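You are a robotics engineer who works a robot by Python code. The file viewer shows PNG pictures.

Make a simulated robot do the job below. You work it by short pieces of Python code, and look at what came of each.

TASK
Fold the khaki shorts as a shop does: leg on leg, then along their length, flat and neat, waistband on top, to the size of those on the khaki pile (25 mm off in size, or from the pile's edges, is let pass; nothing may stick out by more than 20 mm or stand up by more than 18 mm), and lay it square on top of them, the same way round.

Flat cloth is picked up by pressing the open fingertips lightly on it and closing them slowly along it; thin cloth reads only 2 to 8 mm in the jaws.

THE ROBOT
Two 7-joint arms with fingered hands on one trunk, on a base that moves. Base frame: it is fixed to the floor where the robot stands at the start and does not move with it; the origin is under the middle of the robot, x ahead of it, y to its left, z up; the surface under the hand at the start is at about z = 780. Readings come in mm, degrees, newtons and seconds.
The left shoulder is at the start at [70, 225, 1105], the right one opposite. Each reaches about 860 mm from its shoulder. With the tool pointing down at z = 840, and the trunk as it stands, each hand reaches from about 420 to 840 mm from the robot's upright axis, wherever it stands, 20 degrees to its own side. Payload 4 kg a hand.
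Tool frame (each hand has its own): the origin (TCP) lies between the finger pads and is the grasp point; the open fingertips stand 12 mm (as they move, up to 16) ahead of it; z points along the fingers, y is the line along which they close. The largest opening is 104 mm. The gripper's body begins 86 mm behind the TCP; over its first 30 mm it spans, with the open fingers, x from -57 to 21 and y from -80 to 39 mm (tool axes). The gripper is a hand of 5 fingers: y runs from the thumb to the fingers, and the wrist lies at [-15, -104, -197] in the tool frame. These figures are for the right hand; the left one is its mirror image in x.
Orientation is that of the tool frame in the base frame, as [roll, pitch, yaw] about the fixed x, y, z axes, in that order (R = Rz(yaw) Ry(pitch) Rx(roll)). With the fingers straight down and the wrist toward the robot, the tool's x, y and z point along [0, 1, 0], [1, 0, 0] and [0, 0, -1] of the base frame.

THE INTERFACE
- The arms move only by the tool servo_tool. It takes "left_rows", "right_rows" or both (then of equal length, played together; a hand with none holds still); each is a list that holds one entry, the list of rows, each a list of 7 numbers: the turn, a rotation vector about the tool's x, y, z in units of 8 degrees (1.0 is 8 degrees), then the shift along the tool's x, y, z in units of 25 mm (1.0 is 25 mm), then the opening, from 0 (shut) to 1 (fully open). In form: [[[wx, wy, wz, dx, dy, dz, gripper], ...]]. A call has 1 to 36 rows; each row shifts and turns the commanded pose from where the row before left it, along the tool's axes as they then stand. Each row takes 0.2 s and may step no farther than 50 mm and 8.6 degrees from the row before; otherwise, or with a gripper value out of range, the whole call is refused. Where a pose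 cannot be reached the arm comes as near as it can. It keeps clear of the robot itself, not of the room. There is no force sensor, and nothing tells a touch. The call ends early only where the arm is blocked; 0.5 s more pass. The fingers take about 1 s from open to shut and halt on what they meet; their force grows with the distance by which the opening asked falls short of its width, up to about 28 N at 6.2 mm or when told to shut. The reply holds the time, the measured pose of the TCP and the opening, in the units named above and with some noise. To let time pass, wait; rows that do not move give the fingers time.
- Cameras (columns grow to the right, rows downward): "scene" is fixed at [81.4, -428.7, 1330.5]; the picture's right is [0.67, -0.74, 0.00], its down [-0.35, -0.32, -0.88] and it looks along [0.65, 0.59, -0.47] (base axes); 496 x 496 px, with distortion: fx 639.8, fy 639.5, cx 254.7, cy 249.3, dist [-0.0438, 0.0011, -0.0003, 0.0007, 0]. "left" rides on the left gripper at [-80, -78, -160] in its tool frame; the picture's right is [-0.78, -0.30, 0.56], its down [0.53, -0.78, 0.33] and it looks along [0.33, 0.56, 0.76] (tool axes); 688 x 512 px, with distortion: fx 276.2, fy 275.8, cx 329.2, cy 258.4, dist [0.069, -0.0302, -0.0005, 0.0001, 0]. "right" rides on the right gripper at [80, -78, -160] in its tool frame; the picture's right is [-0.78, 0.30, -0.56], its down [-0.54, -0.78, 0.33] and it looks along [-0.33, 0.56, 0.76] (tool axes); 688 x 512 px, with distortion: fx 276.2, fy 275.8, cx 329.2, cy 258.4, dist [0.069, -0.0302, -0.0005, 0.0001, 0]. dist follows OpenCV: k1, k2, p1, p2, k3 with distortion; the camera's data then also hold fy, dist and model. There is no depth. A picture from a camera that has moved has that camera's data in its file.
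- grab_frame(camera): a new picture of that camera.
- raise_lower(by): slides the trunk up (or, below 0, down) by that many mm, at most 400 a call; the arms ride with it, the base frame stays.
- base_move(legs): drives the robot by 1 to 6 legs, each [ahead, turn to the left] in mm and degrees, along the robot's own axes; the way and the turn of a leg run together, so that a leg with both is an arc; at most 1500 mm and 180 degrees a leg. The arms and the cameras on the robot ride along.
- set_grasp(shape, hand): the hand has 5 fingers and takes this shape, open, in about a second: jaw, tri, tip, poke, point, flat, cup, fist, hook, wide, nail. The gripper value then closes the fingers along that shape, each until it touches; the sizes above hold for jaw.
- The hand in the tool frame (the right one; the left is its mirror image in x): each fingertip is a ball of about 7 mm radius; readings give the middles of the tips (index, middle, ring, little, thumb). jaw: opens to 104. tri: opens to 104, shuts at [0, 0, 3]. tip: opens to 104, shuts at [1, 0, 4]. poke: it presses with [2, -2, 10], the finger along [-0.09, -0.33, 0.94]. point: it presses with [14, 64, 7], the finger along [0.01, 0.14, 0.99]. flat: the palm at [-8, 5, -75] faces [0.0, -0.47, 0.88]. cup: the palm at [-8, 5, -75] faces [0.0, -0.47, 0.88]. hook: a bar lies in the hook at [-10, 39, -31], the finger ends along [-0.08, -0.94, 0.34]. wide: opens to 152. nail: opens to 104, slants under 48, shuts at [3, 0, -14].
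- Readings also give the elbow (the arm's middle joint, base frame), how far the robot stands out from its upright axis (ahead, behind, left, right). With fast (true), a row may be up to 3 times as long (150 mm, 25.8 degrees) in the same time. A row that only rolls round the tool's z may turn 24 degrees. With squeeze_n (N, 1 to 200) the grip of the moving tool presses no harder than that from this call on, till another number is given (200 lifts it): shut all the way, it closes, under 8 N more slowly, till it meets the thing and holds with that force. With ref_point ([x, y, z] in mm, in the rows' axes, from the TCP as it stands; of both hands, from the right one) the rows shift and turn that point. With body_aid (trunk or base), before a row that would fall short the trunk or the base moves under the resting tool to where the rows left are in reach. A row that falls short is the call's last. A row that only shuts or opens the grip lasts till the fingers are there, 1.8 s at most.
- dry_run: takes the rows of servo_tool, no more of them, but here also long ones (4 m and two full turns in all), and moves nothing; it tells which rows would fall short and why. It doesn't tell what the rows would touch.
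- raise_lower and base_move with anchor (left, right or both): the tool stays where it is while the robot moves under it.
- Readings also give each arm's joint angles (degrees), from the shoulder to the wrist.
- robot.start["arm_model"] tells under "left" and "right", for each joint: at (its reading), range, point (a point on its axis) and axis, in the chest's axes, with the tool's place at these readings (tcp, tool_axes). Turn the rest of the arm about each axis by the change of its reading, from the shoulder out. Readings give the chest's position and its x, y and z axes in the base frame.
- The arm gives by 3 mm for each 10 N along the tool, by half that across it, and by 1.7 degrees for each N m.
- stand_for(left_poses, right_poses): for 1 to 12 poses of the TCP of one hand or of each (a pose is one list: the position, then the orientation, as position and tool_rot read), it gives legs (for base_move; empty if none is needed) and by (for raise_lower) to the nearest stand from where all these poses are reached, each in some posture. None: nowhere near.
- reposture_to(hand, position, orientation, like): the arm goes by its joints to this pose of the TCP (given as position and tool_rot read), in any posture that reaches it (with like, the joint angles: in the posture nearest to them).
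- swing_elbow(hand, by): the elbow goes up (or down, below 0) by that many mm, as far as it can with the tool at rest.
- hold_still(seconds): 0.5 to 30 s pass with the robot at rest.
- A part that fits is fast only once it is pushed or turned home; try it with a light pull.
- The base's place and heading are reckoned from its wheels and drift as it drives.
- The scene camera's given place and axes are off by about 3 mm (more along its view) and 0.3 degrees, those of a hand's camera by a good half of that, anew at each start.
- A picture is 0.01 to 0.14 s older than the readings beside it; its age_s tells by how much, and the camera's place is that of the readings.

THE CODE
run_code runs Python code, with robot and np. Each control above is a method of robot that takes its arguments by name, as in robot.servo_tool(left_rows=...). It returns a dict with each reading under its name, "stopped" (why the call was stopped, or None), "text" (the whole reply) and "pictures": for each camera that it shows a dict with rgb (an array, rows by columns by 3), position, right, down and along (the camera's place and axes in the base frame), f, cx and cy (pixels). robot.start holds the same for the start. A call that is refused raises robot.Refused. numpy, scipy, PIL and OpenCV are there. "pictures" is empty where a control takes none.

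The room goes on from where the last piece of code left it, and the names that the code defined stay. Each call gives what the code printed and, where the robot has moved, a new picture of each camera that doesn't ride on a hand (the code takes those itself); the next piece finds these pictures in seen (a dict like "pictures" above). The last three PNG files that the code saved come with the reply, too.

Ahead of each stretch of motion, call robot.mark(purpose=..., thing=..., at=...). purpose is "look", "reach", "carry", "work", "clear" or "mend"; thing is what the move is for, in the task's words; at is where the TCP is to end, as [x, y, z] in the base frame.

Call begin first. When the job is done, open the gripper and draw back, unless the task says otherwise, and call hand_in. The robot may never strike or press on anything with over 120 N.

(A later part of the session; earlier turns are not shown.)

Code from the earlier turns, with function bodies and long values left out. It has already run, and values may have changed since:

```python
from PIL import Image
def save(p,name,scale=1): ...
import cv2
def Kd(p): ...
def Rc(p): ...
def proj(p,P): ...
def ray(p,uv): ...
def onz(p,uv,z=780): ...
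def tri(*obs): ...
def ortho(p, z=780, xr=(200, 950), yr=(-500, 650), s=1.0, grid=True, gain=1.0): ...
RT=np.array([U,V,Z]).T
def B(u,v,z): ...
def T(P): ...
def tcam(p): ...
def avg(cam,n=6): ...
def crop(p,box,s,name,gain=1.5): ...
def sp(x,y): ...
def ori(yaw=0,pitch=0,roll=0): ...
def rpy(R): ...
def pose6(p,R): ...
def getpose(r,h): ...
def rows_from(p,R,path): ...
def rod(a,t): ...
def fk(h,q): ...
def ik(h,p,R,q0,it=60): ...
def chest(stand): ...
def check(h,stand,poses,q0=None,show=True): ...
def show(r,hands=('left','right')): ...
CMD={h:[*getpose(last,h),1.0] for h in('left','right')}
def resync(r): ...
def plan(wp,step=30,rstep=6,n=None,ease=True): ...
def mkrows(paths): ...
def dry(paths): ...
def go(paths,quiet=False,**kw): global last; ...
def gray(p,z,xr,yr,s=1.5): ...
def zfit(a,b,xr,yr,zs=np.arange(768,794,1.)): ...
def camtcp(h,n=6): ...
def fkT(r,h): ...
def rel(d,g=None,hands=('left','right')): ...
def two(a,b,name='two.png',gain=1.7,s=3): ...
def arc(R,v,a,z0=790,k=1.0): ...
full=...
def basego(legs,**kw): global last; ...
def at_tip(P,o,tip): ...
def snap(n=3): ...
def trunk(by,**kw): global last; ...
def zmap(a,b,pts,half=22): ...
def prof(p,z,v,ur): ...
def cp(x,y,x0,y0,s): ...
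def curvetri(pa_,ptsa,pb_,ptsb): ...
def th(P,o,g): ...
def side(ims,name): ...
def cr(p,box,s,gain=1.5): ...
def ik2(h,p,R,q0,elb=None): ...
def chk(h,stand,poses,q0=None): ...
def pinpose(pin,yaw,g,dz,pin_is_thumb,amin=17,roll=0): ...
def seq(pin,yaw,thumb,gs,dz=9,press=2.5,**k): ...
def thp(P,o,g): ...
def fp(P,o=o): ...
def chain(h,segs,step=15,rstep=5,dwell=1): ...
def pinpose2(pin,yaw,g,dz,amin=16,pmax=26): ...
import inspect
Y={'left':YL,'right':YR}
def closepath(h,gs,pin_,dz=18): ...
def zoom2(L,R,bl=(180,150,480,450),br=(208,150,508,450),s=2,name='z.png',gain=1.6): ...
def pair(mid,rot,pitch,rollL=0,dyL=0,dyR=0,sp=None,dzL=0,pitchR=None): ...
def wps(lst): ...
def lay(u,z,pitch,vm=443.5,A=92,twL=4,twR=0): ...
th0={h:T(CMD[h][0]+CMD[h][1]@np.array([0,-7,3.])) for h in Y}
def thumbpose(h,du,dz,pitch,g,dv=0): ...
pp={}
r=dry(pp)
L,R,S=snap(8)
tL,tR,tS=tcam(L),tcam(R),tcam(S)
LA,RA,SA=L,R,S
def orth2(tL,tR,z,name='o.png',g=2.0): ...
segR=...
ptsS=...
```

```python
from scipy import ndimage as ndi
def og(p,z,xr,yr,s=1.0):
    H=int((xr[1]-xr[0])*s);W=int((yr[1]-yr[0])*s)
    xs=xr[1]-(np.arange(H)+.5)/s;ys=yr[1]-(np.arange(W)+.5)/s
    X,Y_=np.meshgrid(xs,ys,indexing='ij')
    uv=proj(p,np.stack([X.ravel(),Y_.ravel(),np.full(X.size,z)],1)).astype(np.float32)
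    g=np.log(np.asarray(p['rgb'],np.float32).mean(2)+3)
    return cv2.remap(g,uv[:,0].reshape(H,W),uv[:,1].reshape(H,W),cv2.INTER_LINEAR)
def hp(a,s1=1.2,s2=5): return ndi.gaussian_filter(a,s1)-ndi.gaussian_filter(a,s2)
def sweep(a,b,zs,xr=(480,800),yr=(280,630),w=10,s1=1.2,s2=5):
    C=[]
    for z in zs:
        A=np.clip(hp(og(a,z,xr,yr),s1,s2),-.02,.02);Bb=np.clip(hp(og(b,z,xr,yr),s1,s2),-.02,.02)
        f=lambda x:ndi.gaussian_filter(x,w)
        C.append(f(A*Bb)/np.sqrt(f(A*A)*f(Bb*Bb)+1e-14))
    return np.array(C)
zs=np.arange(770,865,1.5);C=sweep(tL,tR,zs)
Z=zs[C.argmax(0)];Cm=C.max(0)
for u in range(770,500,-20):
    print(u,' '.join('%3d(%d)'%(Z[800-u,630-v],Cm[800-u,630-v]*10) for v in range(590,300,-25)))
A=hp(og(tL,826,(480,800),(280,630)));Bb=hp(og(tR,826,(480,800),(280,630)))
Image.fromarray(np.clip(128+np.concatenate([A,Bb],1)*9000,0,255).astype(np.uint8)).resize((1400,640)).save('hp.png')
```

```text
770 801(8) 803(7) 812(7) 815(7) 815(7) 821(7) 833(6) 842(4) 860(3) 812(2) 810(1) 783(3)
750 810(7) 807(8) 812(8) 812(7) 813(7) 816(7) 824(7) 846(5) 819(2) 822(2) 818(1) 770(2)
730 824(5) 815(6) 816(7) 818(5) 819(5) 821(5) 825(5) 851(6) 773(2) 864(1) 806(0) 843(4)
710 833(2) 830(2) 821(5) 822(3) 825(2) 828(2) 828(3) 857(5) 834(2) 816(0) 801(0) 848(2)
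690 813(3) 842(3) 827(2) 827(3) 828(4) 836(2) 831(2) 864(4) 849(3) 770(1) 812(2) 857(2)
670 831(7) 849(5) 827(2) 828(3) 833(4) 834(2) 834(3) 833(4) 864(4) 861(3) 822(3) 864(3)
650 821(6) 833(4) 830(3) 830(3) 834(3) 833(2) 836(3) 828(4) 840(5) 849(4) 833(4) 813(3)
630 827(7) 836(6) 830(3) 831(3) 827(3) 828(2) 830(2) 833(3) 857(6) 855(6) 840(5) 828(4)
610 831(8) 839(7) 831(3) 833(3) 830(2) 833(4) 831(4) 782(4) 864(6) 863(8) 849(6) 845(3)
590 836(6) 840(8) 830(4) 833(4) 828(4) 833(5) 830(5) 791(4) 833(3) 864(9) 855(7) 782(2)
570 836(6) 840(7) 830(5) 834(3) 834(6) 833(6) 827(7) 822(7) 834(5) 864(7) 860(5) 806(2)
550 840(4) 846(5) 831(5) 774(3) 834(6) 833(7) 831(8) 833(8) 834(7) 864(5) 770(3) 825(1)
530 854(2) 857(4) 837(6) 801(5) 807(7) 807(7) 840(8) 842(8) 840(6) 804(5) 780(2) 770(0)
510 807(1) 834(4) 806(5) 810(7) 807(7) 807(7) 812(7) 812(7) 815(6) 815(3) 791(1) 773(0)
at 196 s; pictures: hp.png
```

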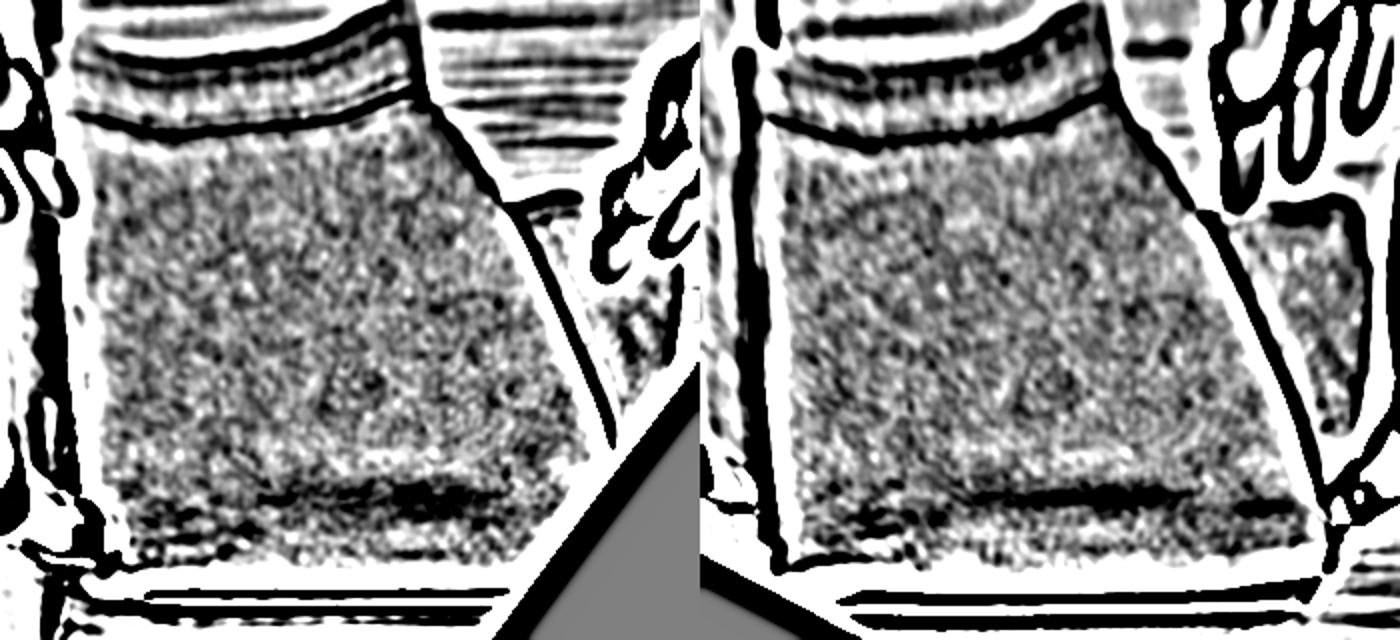

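```python
def onv(p,uv,v0):
    v=ray(p,uv);t=(v0-p['position'][1])/v[:,1];return p['position']+v*t[:,None]
def onu(p,uv,u0):
    v=ray(p,uv);t=(u0-p['position'][0])/v[:,0];return p['position']+v*t[:,None]
silR=[(x/3,80+y/3) for x,y in [(12,130),(60,98),(150,104),(250,104),(400,90),(550,82),(700,70),(735,75)]]
silL=[(300+x/3,100+y/3) for x,y in [(190,935),(165,870),(155,780),(135,690),(115,590),(97,510),(80,420),(75,385)]]
for v0 in (575,585,595): print(v0,onv(tR,silR,v0).round().tolist())
curvetri(tR,silR[2:],tL,silL)
print([camtcp(h,2)[0] for h in Y])
```

```text
575 [[496.0, 575.0, 840.0], [504.0, 575.0, 849.0], [520.0, 575.0, 846.0], [541.0, 575.0, 846.0], [578.0, 575.0, 851.0], [627.0, 575.0, 856.0], [693.0, 575.0, 864.0], [715.0, 575.0, 863.0]]
585 [[502.0, 585.0, 828.0], [510.0, 585.0, 837.0], [528.0, 585.0, 835.0], [550.0, 585.0, 834.0], [589.0, 585.0, 840.0], [641.0, 585.0, 845.0], [710.0, 585.0, 854.0], [734.0, 585.0, 852.0]]
595 [[508.0, 595.0, 816.0], [516.0, 595.0, 826.0], [535.0, 595.0, 823.0], [558.0, 595.0, 823.0], [600.0, 595.0, 829.0], [654.0, 595.0, 834.0], [728.0, 595.0, 843.0], [753.0, 595.0, 841.0]]
(array([526.9, 583.8, 836. ]), [0.1, 0.1])
(array([548.2, 583.1, 836.6]), [0.1, 0.1])
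(array([588.7, 584.7, 840.3]), [0.1, 0.1])
(array([645.9, 589.1, 840.5]), [0.1, 0.1])
(array([719.2, 590. , 848.5]), [0.0, 0.0])
(array([754.5, 596. , 840.4]), [0.0, 0.0])
[array([-3.07, -2.44,  6.03]), array([-2.34, -0.61, -2.03])]
at 196 s; pictures: none, as the robot has not moved
```

```python
CMD['left'][0]=CMD['left'][0]+RT@np.array([-3.5,-0.5,5.5]);CMD['right'][0]=CMD['right'][0]+RT@np.array([-2.5,0,-2.0])
robot.mark(purpose='work',thing='pat the folded khaki shorts flat',at=[float(x) for x in B(560,540,770)])
for h in Y:
    last=robot.set_grasp(shape='flat',hand=h);CMD[h][2]=1.0
show(last)
L,R,S=snap(2);full(L,R,gain=2.0)
nrm=np.array([0,-0.47,0.88]);fw=np.array([0,0.88,0.47])
for h in Y:
    t_=np.array(last[h+'_fingertips'])-[8 if h=='left' else -8,5,-75];print(h,np.c_[t_[:,0],t_@fw,t_@nrm].round(1).tolist())
```

```text
t 198.2 stopped None base [178.6, 18.2, 42.6] chest [ 178.9  -12.6 1291.5] out [712.0, 270.0, 565.0, 308.0]
left T [538.2 540.5 926.3] rot [165.1, 1.3, 103.6] w 0.3 elbow [  86.  516. 1165.] q [47, 57, -67, 91, 63, -26, 7]
   tips [[-11.5, 96.0, -25.2], [10.4, 106.7, -20.1], [32.6, 98.3, -23.6], [55.0, 75.1, -35.9], [-40.6, 55.6, -46.9]]
right T [533.2 355.5 917.6] rot [166.0, 5.7, 119.2] w 96.0 elbow [ 533.   29. 1078.] q [49, -7, -84, 82, -3, -103, 89]
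   tips [[11.9, 94.3, -21.4], [-11.5, 103.2, -16.2], [-32.1, 94.2, -21.3], [-54.2, 73.4, -32.7], [45.4, 52.3, -44.5]]
left [[-19.5, 103.5, 1.1], [2.4, 115.3, 0.5], [24.6, 106.3, 1.4], [47.0, 80.1, 1.5], [-48.6, 57.7, 0.9]]
right [[19.9, 103.8, 5.2], [-3.5, 114.1, 5.6], [-24.1, 103.7, 5.3], [-46.2, 80.1, 5.1], [53.4, 56.0, 4.6]]
at 198 s; pictures: scene, full.png
```

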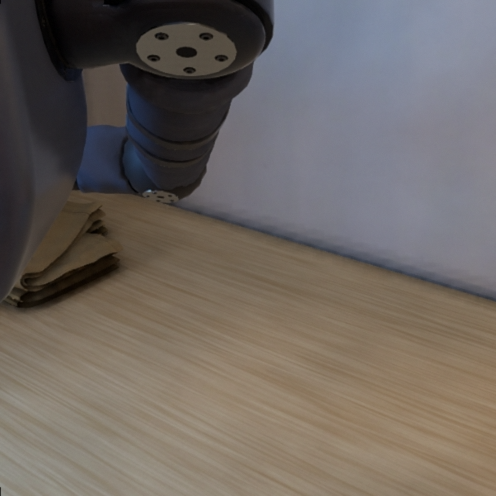

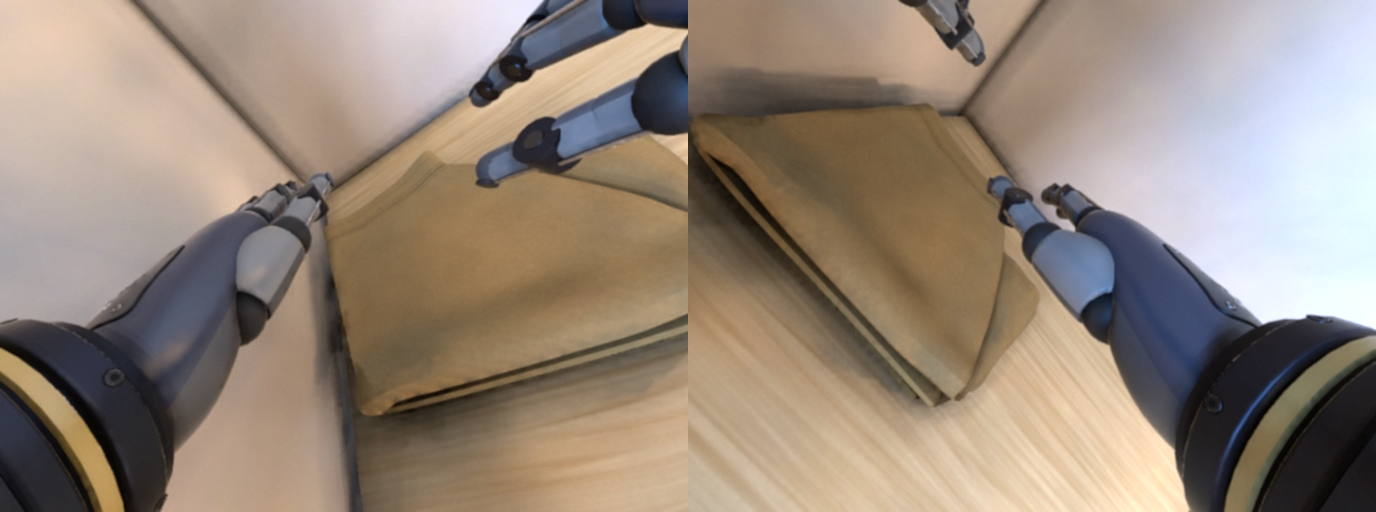

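```python
def palm(h,P,yaw,tilt=0,roll=0):
    o=(yaw,28.1-tilt,roll);return (at_tip(P,o,(8 if h=='left' else -8,5,-75)),o,1.0)
def palmpos(h,r=None):
    p,R_=getpose(r or last,h);return T(p+R_@np.array([8 if h=='left' else -8,5,-75.]))
print(palmpos('left'),palmpos('right'))
wp={'left':[palm('left',(485,549,920),4,4),palm('left',(469,549,866),3,1),palm('left',(469,549,846),3,1),palm('left',(469,549,829),3,1)],
    'right':[palm('right',(515,345,920),62,4),palm('right',(512,355,866),85,0),palm('right',(512,355,846),85,0),palm('right',(512,355,829),85,0)]}
P8=plan(wp,step=22,rstep=6.5);print(len(P8['left']));r=dry(P8)
for i in range(0,len(P8['left']),2):
    c=[T(P8[h][i][0]+P8[h][i][1]@np.array([-80 if h=='left' else 80,-78,-160.])) for h in Y]
    tl_=T(P8['left'][i][0]+P8['left'][i][1]@np.array([-41,56,-47.]));tr_=[T(P8['right'][i][0]+P8['right'][i][1]@np.array(x)) for x in ([-11,107,-20.],[11,96,-25.],[41,56,-47.])]
    print(i,np.linalg.norm(c[0]-c[1]).round(),[np.linalg.norm(tl_-x).round() for x in tr_],[np.linalg.norm(c[0]-x).round() for x in tr_],round(T(P8['left'][i][0])[2]))
```

```text
[522.9575803  548.79379108 999.86338511] [520.94747582 350.23593025 992.01054917]
15
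every row is in reach
0 71.0 [np.float64(125.0), np.float64(104.0), np.float64(93.0)] [np.float64(231.0), np.float64(210.0), np.float64(159.0)] 921
2 91.0 [np.float64(111.0), np.float64(92.0), np.float64(92.0)] [np.float64(226.0), np.float64(203.0), np.float64(153.0)] 907
4 117.0 [np.float64(94.0), np.float64(79.0), np.float64(92.0)] [np.float64(217.0), np.float64(194.0), np.float64(145.0)] 888
6 146.0 [np.float64(75.0), np.float64(65.0), np.float64(95.0)] [np.float64(206.0), np.float64(182.0), np.float64(137.0)] 865
8 175.0 [np.float64(57.0), np.float64(55.0), np.float64(98.0)] [np.float64(193.0), np.float64(169.0), np.float64(130.0)] 840
10 197.0 [np.float64(38.0), np.float64(48.0), np.float64(101.0)] [np.float64(178.0), np.float64(155.0), np.float64(122.0)] 815
12 212.0 [np.float64(33.0), np.float64(51.0), np.float64(106.0)] [np.float64(169.0), np.float64(146.0), np.float64(120.0)] 787
14 212.0 [np.float64(33.0), np.float64(51.0), np.float64(106.0)] [np.float64(169.0), np.float64(146.0), np.float64(120.0)] 760
at 198 s; pictures: scene
```

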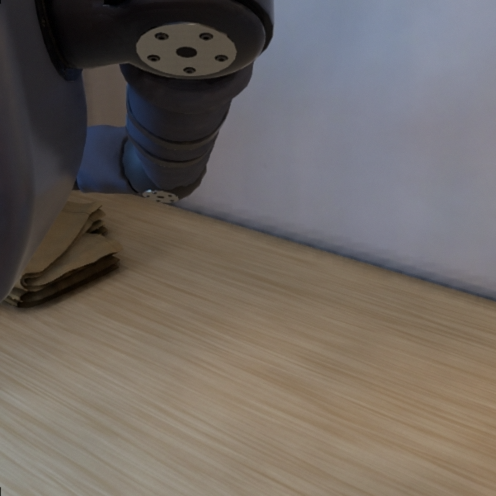

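```python
def seq(stages):
    sv={h:[CMD[h][0].copy(),CMD[h][1].copy(),CMD[h][2]] for h in CMD};out={}
    for wp,kw in stages:
        p=plan(wp,**kw)
        for h in p: out.setdefault(h,[]);out[h]+=p[h];CMD[h]=list(p[h][-1])
    for h in sv: CMD[h]=sv[h]
    return out
P8=seq([({'left':[palm('left',(485,549,920),4,4),palm('left',(469,549,860),3,1)],'right':[palm('right',(515,345,920),62,4),palm('right',(512,355,860),85,0)]},dict(step=22,rstep=6.5)),
        ({'left':[palm('left',(469,549,829),3,1)],'right':[palm('right',(512,355,829),85,0)]},dict(n=4,ease=False))])
r=dry(P8)
if 'fall short' not in r['text']:
    go(P8);print(palmpos('left'),palmpos('right'))
    L,R,S=snap(2);full(L,R,gain=2.0);crop(S,(0,170,150,330),6,'s.png',1.8)
```

```text
every row is in reach
t 202.1 stopped None base [178.6, 18.2, 42.6] chest [ 179.7  -12.7 1292.6] out [669.0, 270.0, 521.0, 322.0]
left T [498.3 543.6 761.2] rot [152.8, 0.1, 101.6] w 0.3 elbow [ 112.  492. 1119.] q [43, 48, -93, 64, 58, 22, 12]
   tips [[-12.0, 97.1, -24.6], [10.0, 105.8, -20.3], [32.4, 99.6, -25.0], [55.0, 75.1, -35.9], [-40.3, 56.8, -48.5]]
right T [506.  385.5 761.7] rot [151.8, 0.1, -176.0] w 0.0 elbow [ 551.  -70. 1036.] q [39, 9, -91, 65, -48, -15, 99]
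   tips [[11.3, 97.1, -24.9], [-11.1, 107.2, -20.3], [-32.1, 97.6, -24.5], [-55.3, 73.8, -35.7], [40.3, 55.0, -46.6]]
   left meas-cmd [-0.8  1.1  1.2] [-0.1 -0.1  0.2]
   right meas-cmd [-0.7 -1.   1.2] [ 0.1 -0.1  0.6]
[468.02037146 550.08664433 830.17764992] [511.52161745 353.96309628 830.17437108]
at 202 s; pictures: scene, full.png, s.png
```

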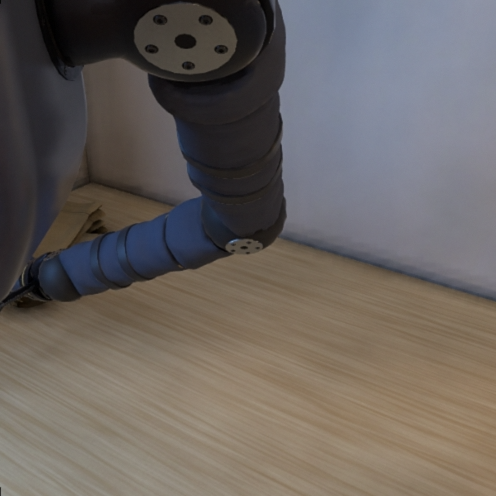

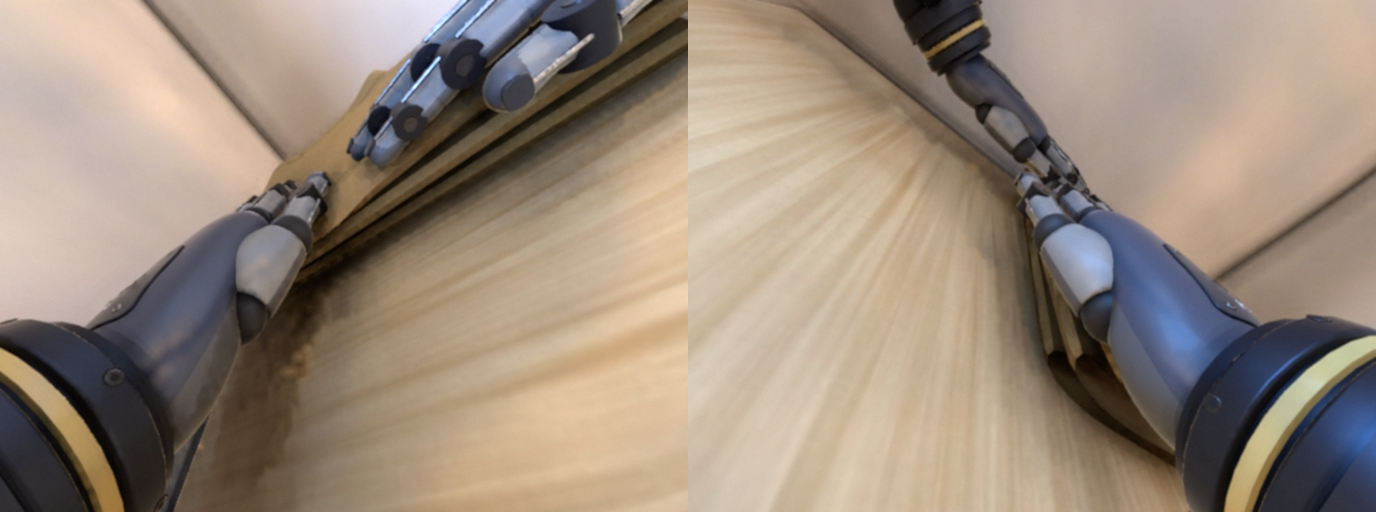

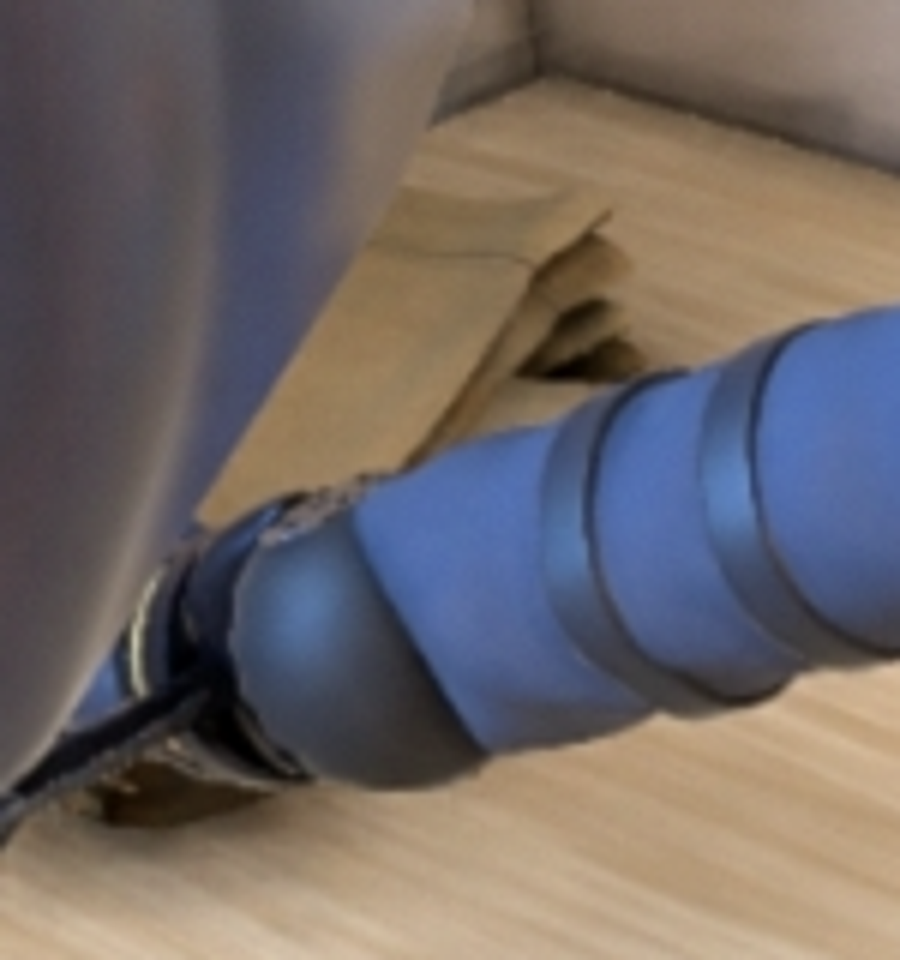

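```python
crop(L,(270,0,688,290),3,'zl.png',2.2);crop(R,(220,20,460,400),3,'zr.png',2.2)
```

```text
at 202 s; pictures: zl.png, zr.png
```

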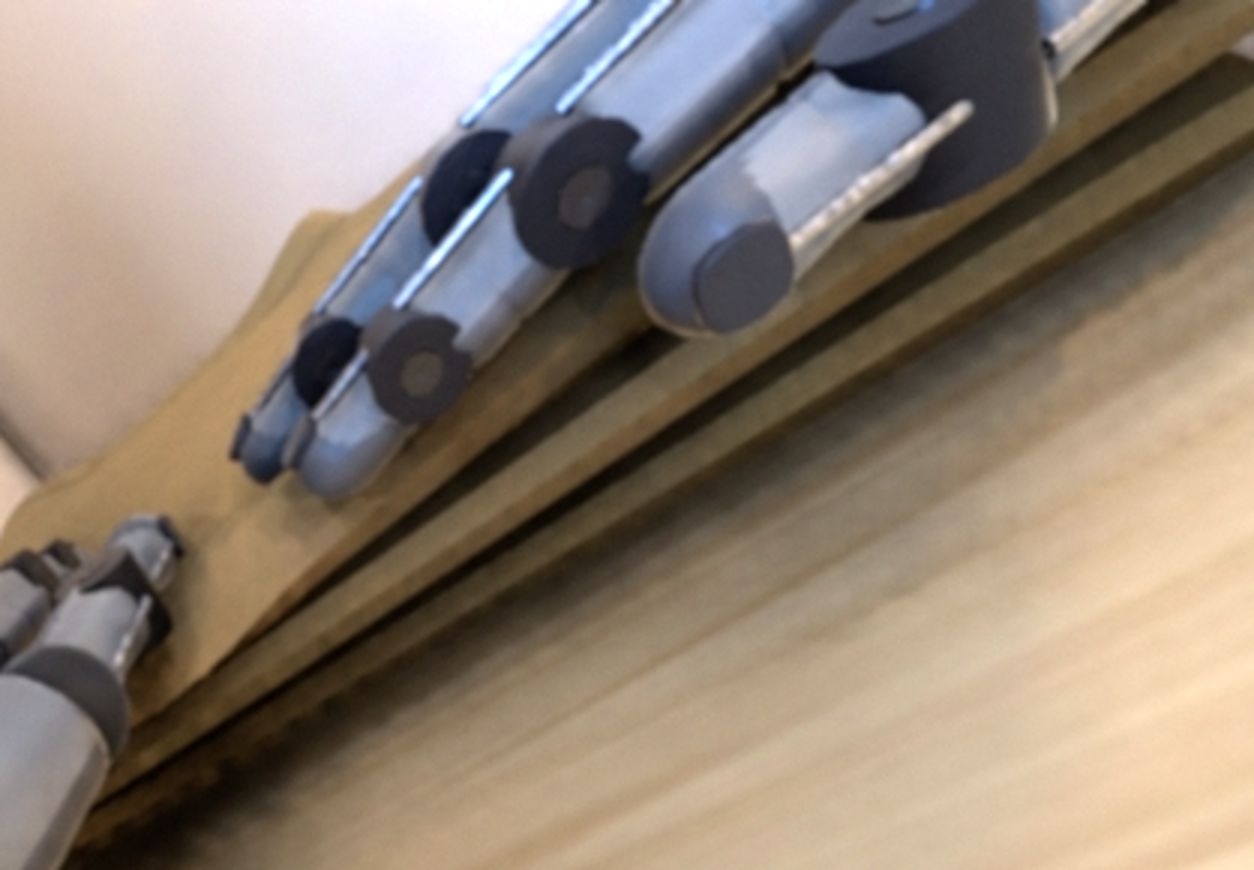

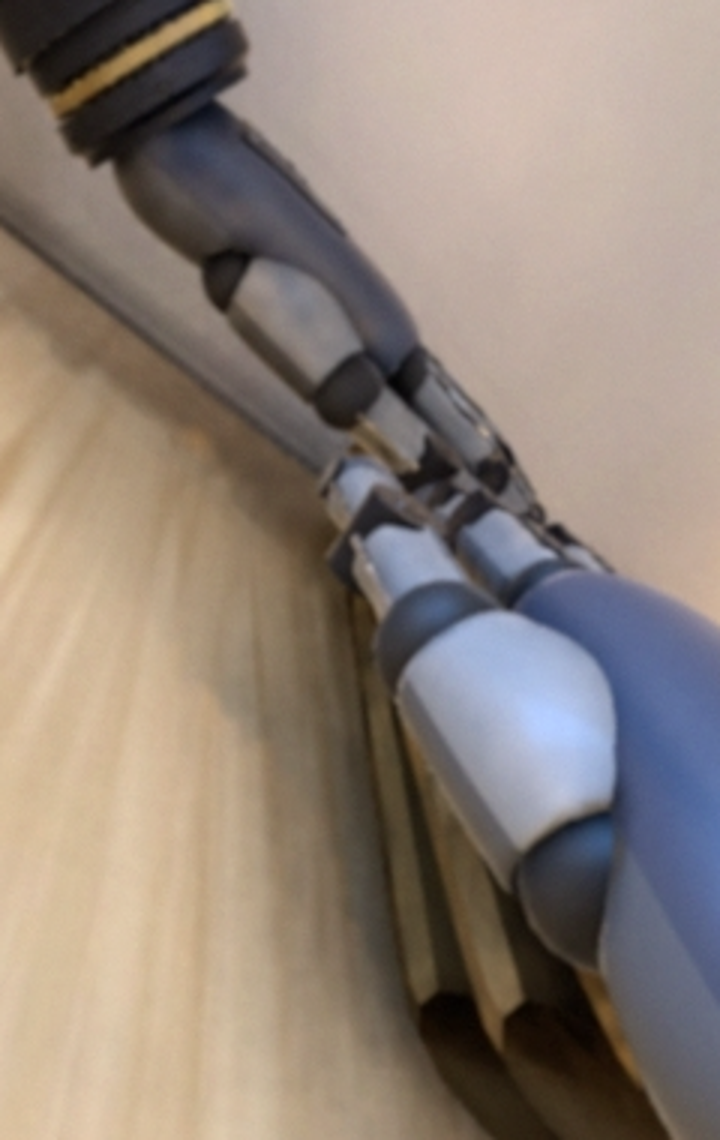

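```python
P9=plan({'left':[palm('left',(470,549,814),3,-6)],'right':[palm('right',(512,355,816),85,-4)]},n=4,ease=False)
for h in P9: P9[h]+= [P9[h][-1]]*2
r=dry(P9)
if 'fall short' not in r['text']:
    go(P9);print(palmpos('left'),palmpos('right'))
    L,R,S=snap(2);crop(L,(270,0,688,290),3,'zl.png',2.2);crop(R,(220,20,460,400),3,'zr.png',2.2)
```

```text
every row is in reach
t 203.8 stopped None base [178.6, 18.2, 42.7] chest [ 177.2  -15.3 1291.7] out [667.0, 270.0, 501.0, 314.0]
left T [507.  542.4 756.7] rot [145.0, 0.4, 101.4] w 0.3 elbow [ 126.  479. 1097.] q [40, 43, -93, 56, 56, 34, 15]
   tips [[-11.0, 97.1, -25.5], [10.0, 105.8, -20.3], [32.9, 96.9, -23.3], [55.0, 75.1, -35.9], [-41.2, 56.6, -47.7]]
right T [507.6 390.7 755.2] rot [147.4, 0.3, -176.0] w 96.1 elbow [ 503.  -79. 1004.] q [28, 5, -72, 59, -88, -6, 120]
   tips [[12.6, 95.8, -25.7], [-11.5, 106.9, -19.7], [-33.2, 98.2, -24.1], [-55.7, 76.8, -36.8], [40.3, 55.0, -46.6]]
   left meas-cmd [-1.3 -0.6  7.6] [-0.4 -0.9  0. ]
   right meas-cmd [ 0.5 -0.4  5.4] [ 0.5 -0.3  0.6]
[467.65670048 548.75893004 820.94686837] [512.48107507 354.0600573  821.11876837]
at 204 s; pictures: scene, zl.png, zr.png
```

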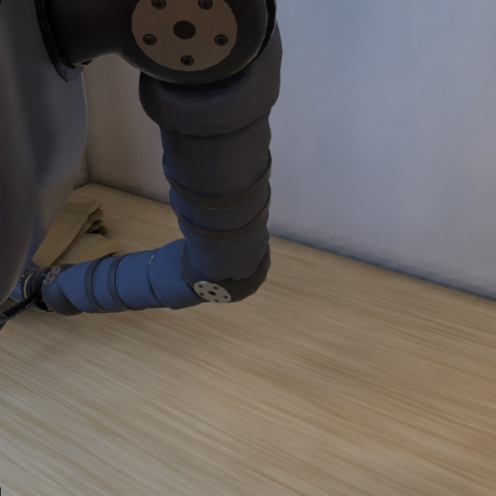

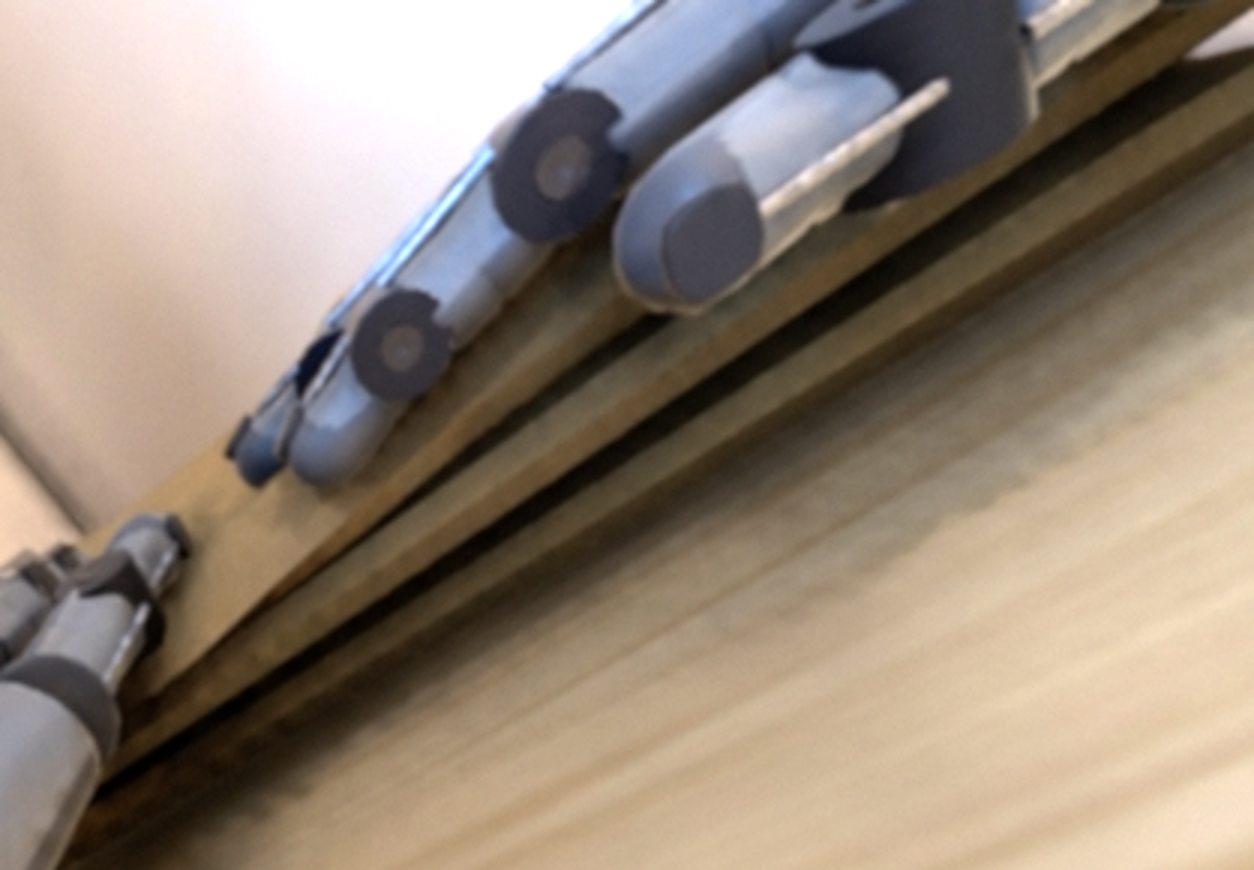

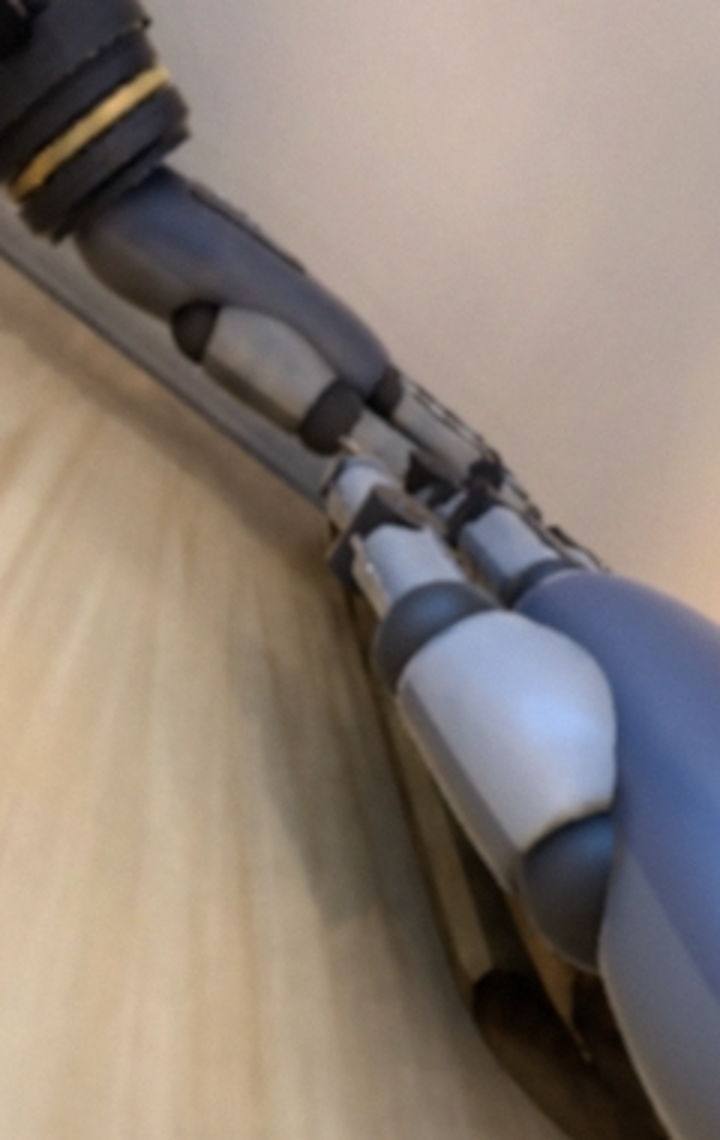

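```python
P10=seq([({'left':[palm('left',(470,549,850),3,-3)],'right':[palm('right',(512,355,850),85,-2)]},dict(n=3,ease=False)),
         ({'left':[palm('left',(490,548,900),3,5),palm('left',(535,545,945),3,10)],'right':[palm('right',(520,350,900),70,4),palm('right',(550,340,945),45,10)]},dict(step=24,rstep=6.5))])
r=dry(P10)
if 'fall short' not in r['text']:
    go(P10);print(palmpos('left'),palmpos('right'))
    L,R,S=snap(8);tL,tR,tS=tcam(L),tcam(R),tcam(S);full(L,R,gain=2.0);crop(S,(0,170,150,330),6,'s.png',1.8);orth2(tL,tR,826)
```

```text
every row is in reach
t 207.0 stopped None base [178.6, 18.2, 42.6] chest [ 180.   -12.  1293.1] out [720.0, 270.0, 544.0, 310.0]
left T [552.4 538.9 868.6] rot [162.1, 0.0, 101.6] w 96.1 elbow [ 112.  514. 1154.] q [50, 52, -78, 82, 66, -12, 3]
   tips [[-11.9, 95.9, -25.2], [10.0, 105.8, -20.3], [32.5, 97.8, -24.2], [55.0, 75.1, -35.9], [-41.7, 57.1, -47.3]]
right T [558.3 359.  871.6] rot [162.1, -0.2, 143.8] w 96.1 elbow [ 584.  -42. 1075.] q [49, 9, -91, 89, -6, -72, 86]
   tips [[12.5, 96.7, -24.1], [-9.6, 106.1, -18.5], [-32.9, 96.3, -23.7], [-55.6, 76.7, -35.4], [40.3, 55.0, -46.6]]
   left meas-cmd [-1.5  0.9 -3.6] [-0.   0.2  0.2]
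   right meas-cmd [ 0.9  0.2 -0.6] [-0.   0.3  0.4]
[533.73553824 545.84405731 941.50636338] [551.36404601 340.16679641 944.477994  ]
at 207 s; pictures: scene, full.png, s.png, o.png
```

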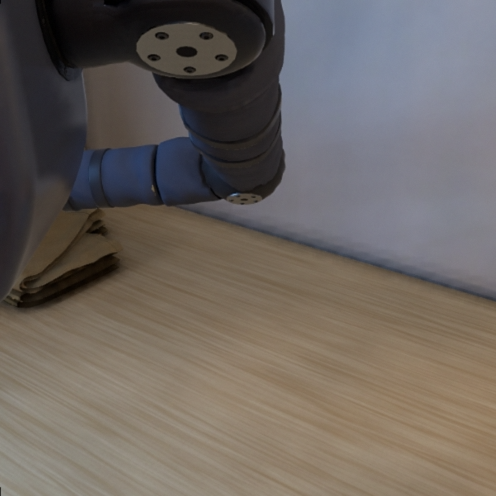

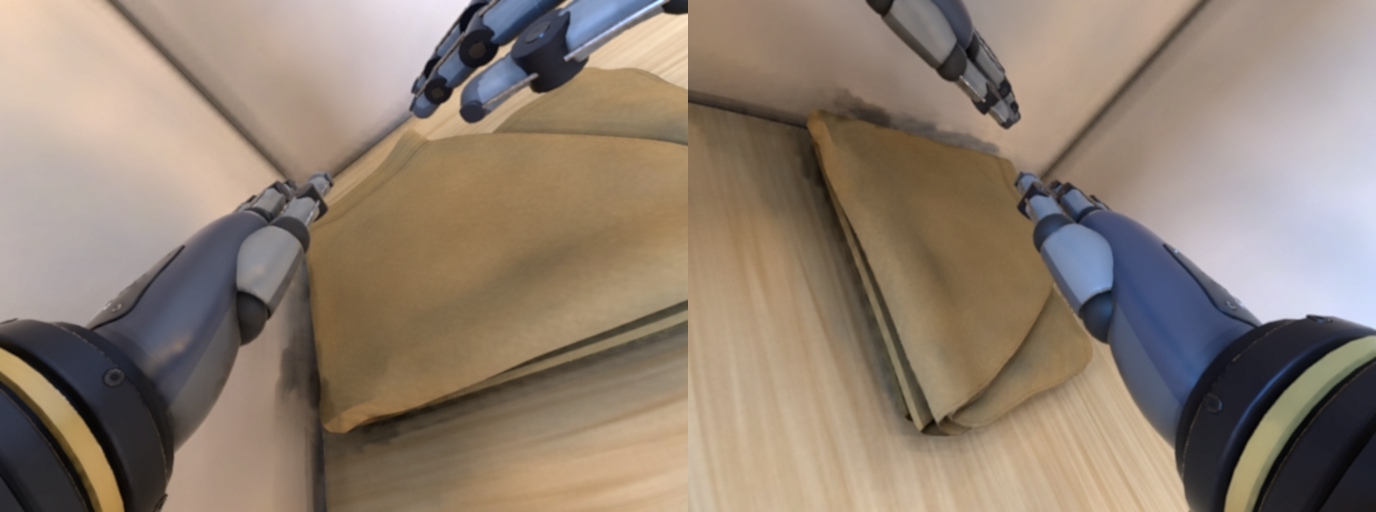

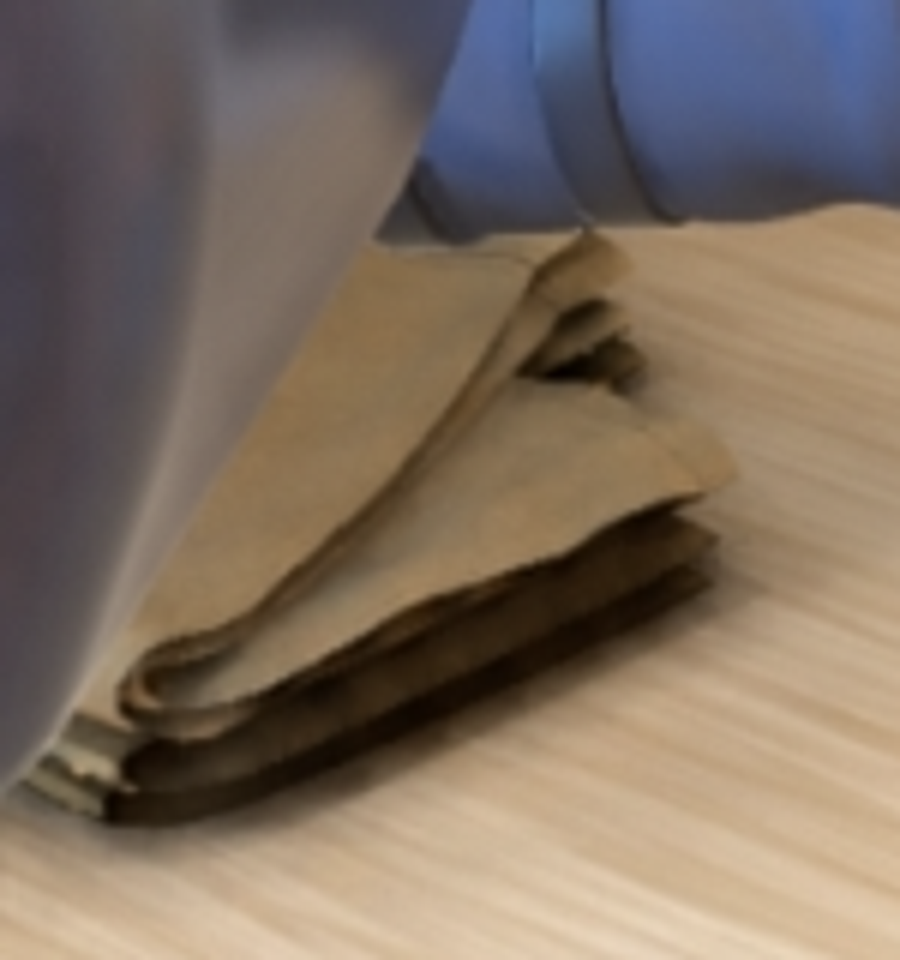

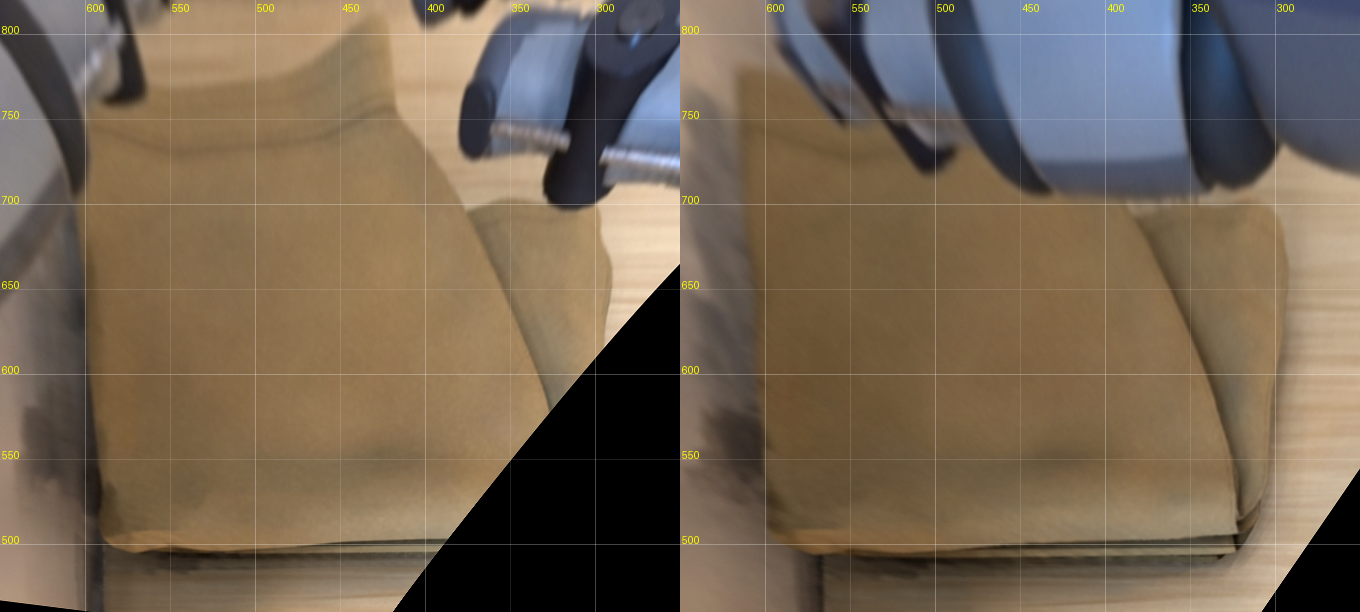

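```python
LB,RB,SB=L,R,S
print(tL['position'],tR['position'])
def hmap(a,b,us=range(770,500,-20),vs=range(590,300,-25),zs=np.arange(795,865,1.),w=9,s1=1.2,s2=5):
    C=sweep(a,b,zs,w=w,s1=s1,s2=s2);Z=zs[C.argmax(0)];Cm=C.max(0)
    print('    ',' '.join('%5d '%v for v in vs))
    for u in us: print(u,' '.join('%3d(%d)'%(Z[800-u,630-v],Cm[800-u,630-v]*10) for v in vs))
    return Z,Cm
_=hmap(tL,tR,us=[690,670,650,630,610,590,570,555,540,530,520])
print('LA vs LB');_=hmap(tcam(LA),tL,us=[770,755,740,720,700,680,650,620,590])
crop(L,(280,50,688,450),3,'zl.png',2.2);crop(R,(100,90,420,450),3,'zr.png',2.2)
```

```text
[433.91959144 451.55585277 998.9       ] [ 414.76886777  328.02828587 1000.6       ]
       590    565    540    515    490    465    440    415    390    365    340    315 
690 857(8) 840(5) 850(7) 823(2) 825(2) 819(2) 795(0) 800(3) 806(3) 864(4) 816(2) 863(2)
670 860(6) 835(5) 856(7) 836(6) 836(4) 836(5) 833(1) 835(3) 837(2) 834(3) 808(3) 795(2)
650 828(4) 837(4) 835(4) 835(6) 835(6) 836(5) 835(7) 834(7) 837(5) 837(7) 834(5) 831(4)
630 829(5) 835(5) 836(6) 835(6) 835(5) 833(5) 835(5) 834(5) 835(6) 836(8) 835(6) 832(2)
610 832(4) 838(6) 836(6) 836(6) 834(4) 833(6) 834(6) 834(4) 835(6) 836(8) 836(7) 795(5)
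590 833(4) 839(5) 835(7) 835(6) 835(6) 833(7) 833(7) 833(6) 835(7) 836(7) 836(6) 856(0)
570 837(4) 838(6) 834(6) 835(7) 833(6) 834(7) 833(7) 806(7) 834(6) 836(6) 836(3) 795(0)
555 836(4) 838(7) 834(5) 835(6) 834(7) 833(7) 826(7) 833(8) 835(7) 838(4) 813(0) 856(0)
540 838(2) 839(7) 835(6) 836(5) 835(7) 837(7) 834(7) 840(8) 838(6) 847(3) 823(2) 860(0)
530 829(2) 839(6) 837(6) 837(6) 837(6) 840(8) 841(7) 842(8) 805(7) 850(4) 828(2) 825(0)
520 828(4) 795(7) 795(7) 808(7) 838(6) 840(8) 842(8) 814(8) 813(7) 854(2) 840(1) 828(0)
LA vs LB
       590    565    540    515    490    465    440    415    390    365    340    315 
770 817(5) 812(2) 820(9) 821(9) 822(9) 824(8) 831(8) 822(7) 828(2) 846(4) 847(5) 844(3)
755 822(6) 818(6) 821(9) 821(9) 821(8) 822(8) 828(8) 825(8) 821(3) 851(1) 850(4) 857(3)
740 822(7) 822(9) 821(9) 821(9) 821(9) 822(9) 826(9) 826(9) 824(5) 808(2) 854(3) 861(3)
720 828(5) 825(8) 823(8) 824(7) 823(7) 825(7) 825(6) 828(7) 826(8) 819(7) 819(6) 864(1)
700 813(3) 825(5) 828(6) 829(5) 825(6) 825(4) 826(5) 825(6) 825(7) 822(8) 823(5) 850(0)
680 825(6) 829(6) 828(4) 829(6) 829(7) 826(5) 825(6) 825(7) 825(6) 824(8) 820(3) 859(3)
650 822(6) 830(6) 828(6) 827(6) 827(5) 825(6) 824(6) 822(6) 823(6) 824(8) 823(7) 818(4)
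620 830(8) 837(7) 823(4) 827(5) 823(6) 822(5) 820(7) 822(6) 821(7) 824(8) 822(8) 821(4)
590 834(8) 842(8) 828(4) 823(6) 822(6) 824(7) 820(7) 818(7) 821(6) 821(7) 822(7) 864(0)
at 207 s; pictures: zl.png, zr.png
```

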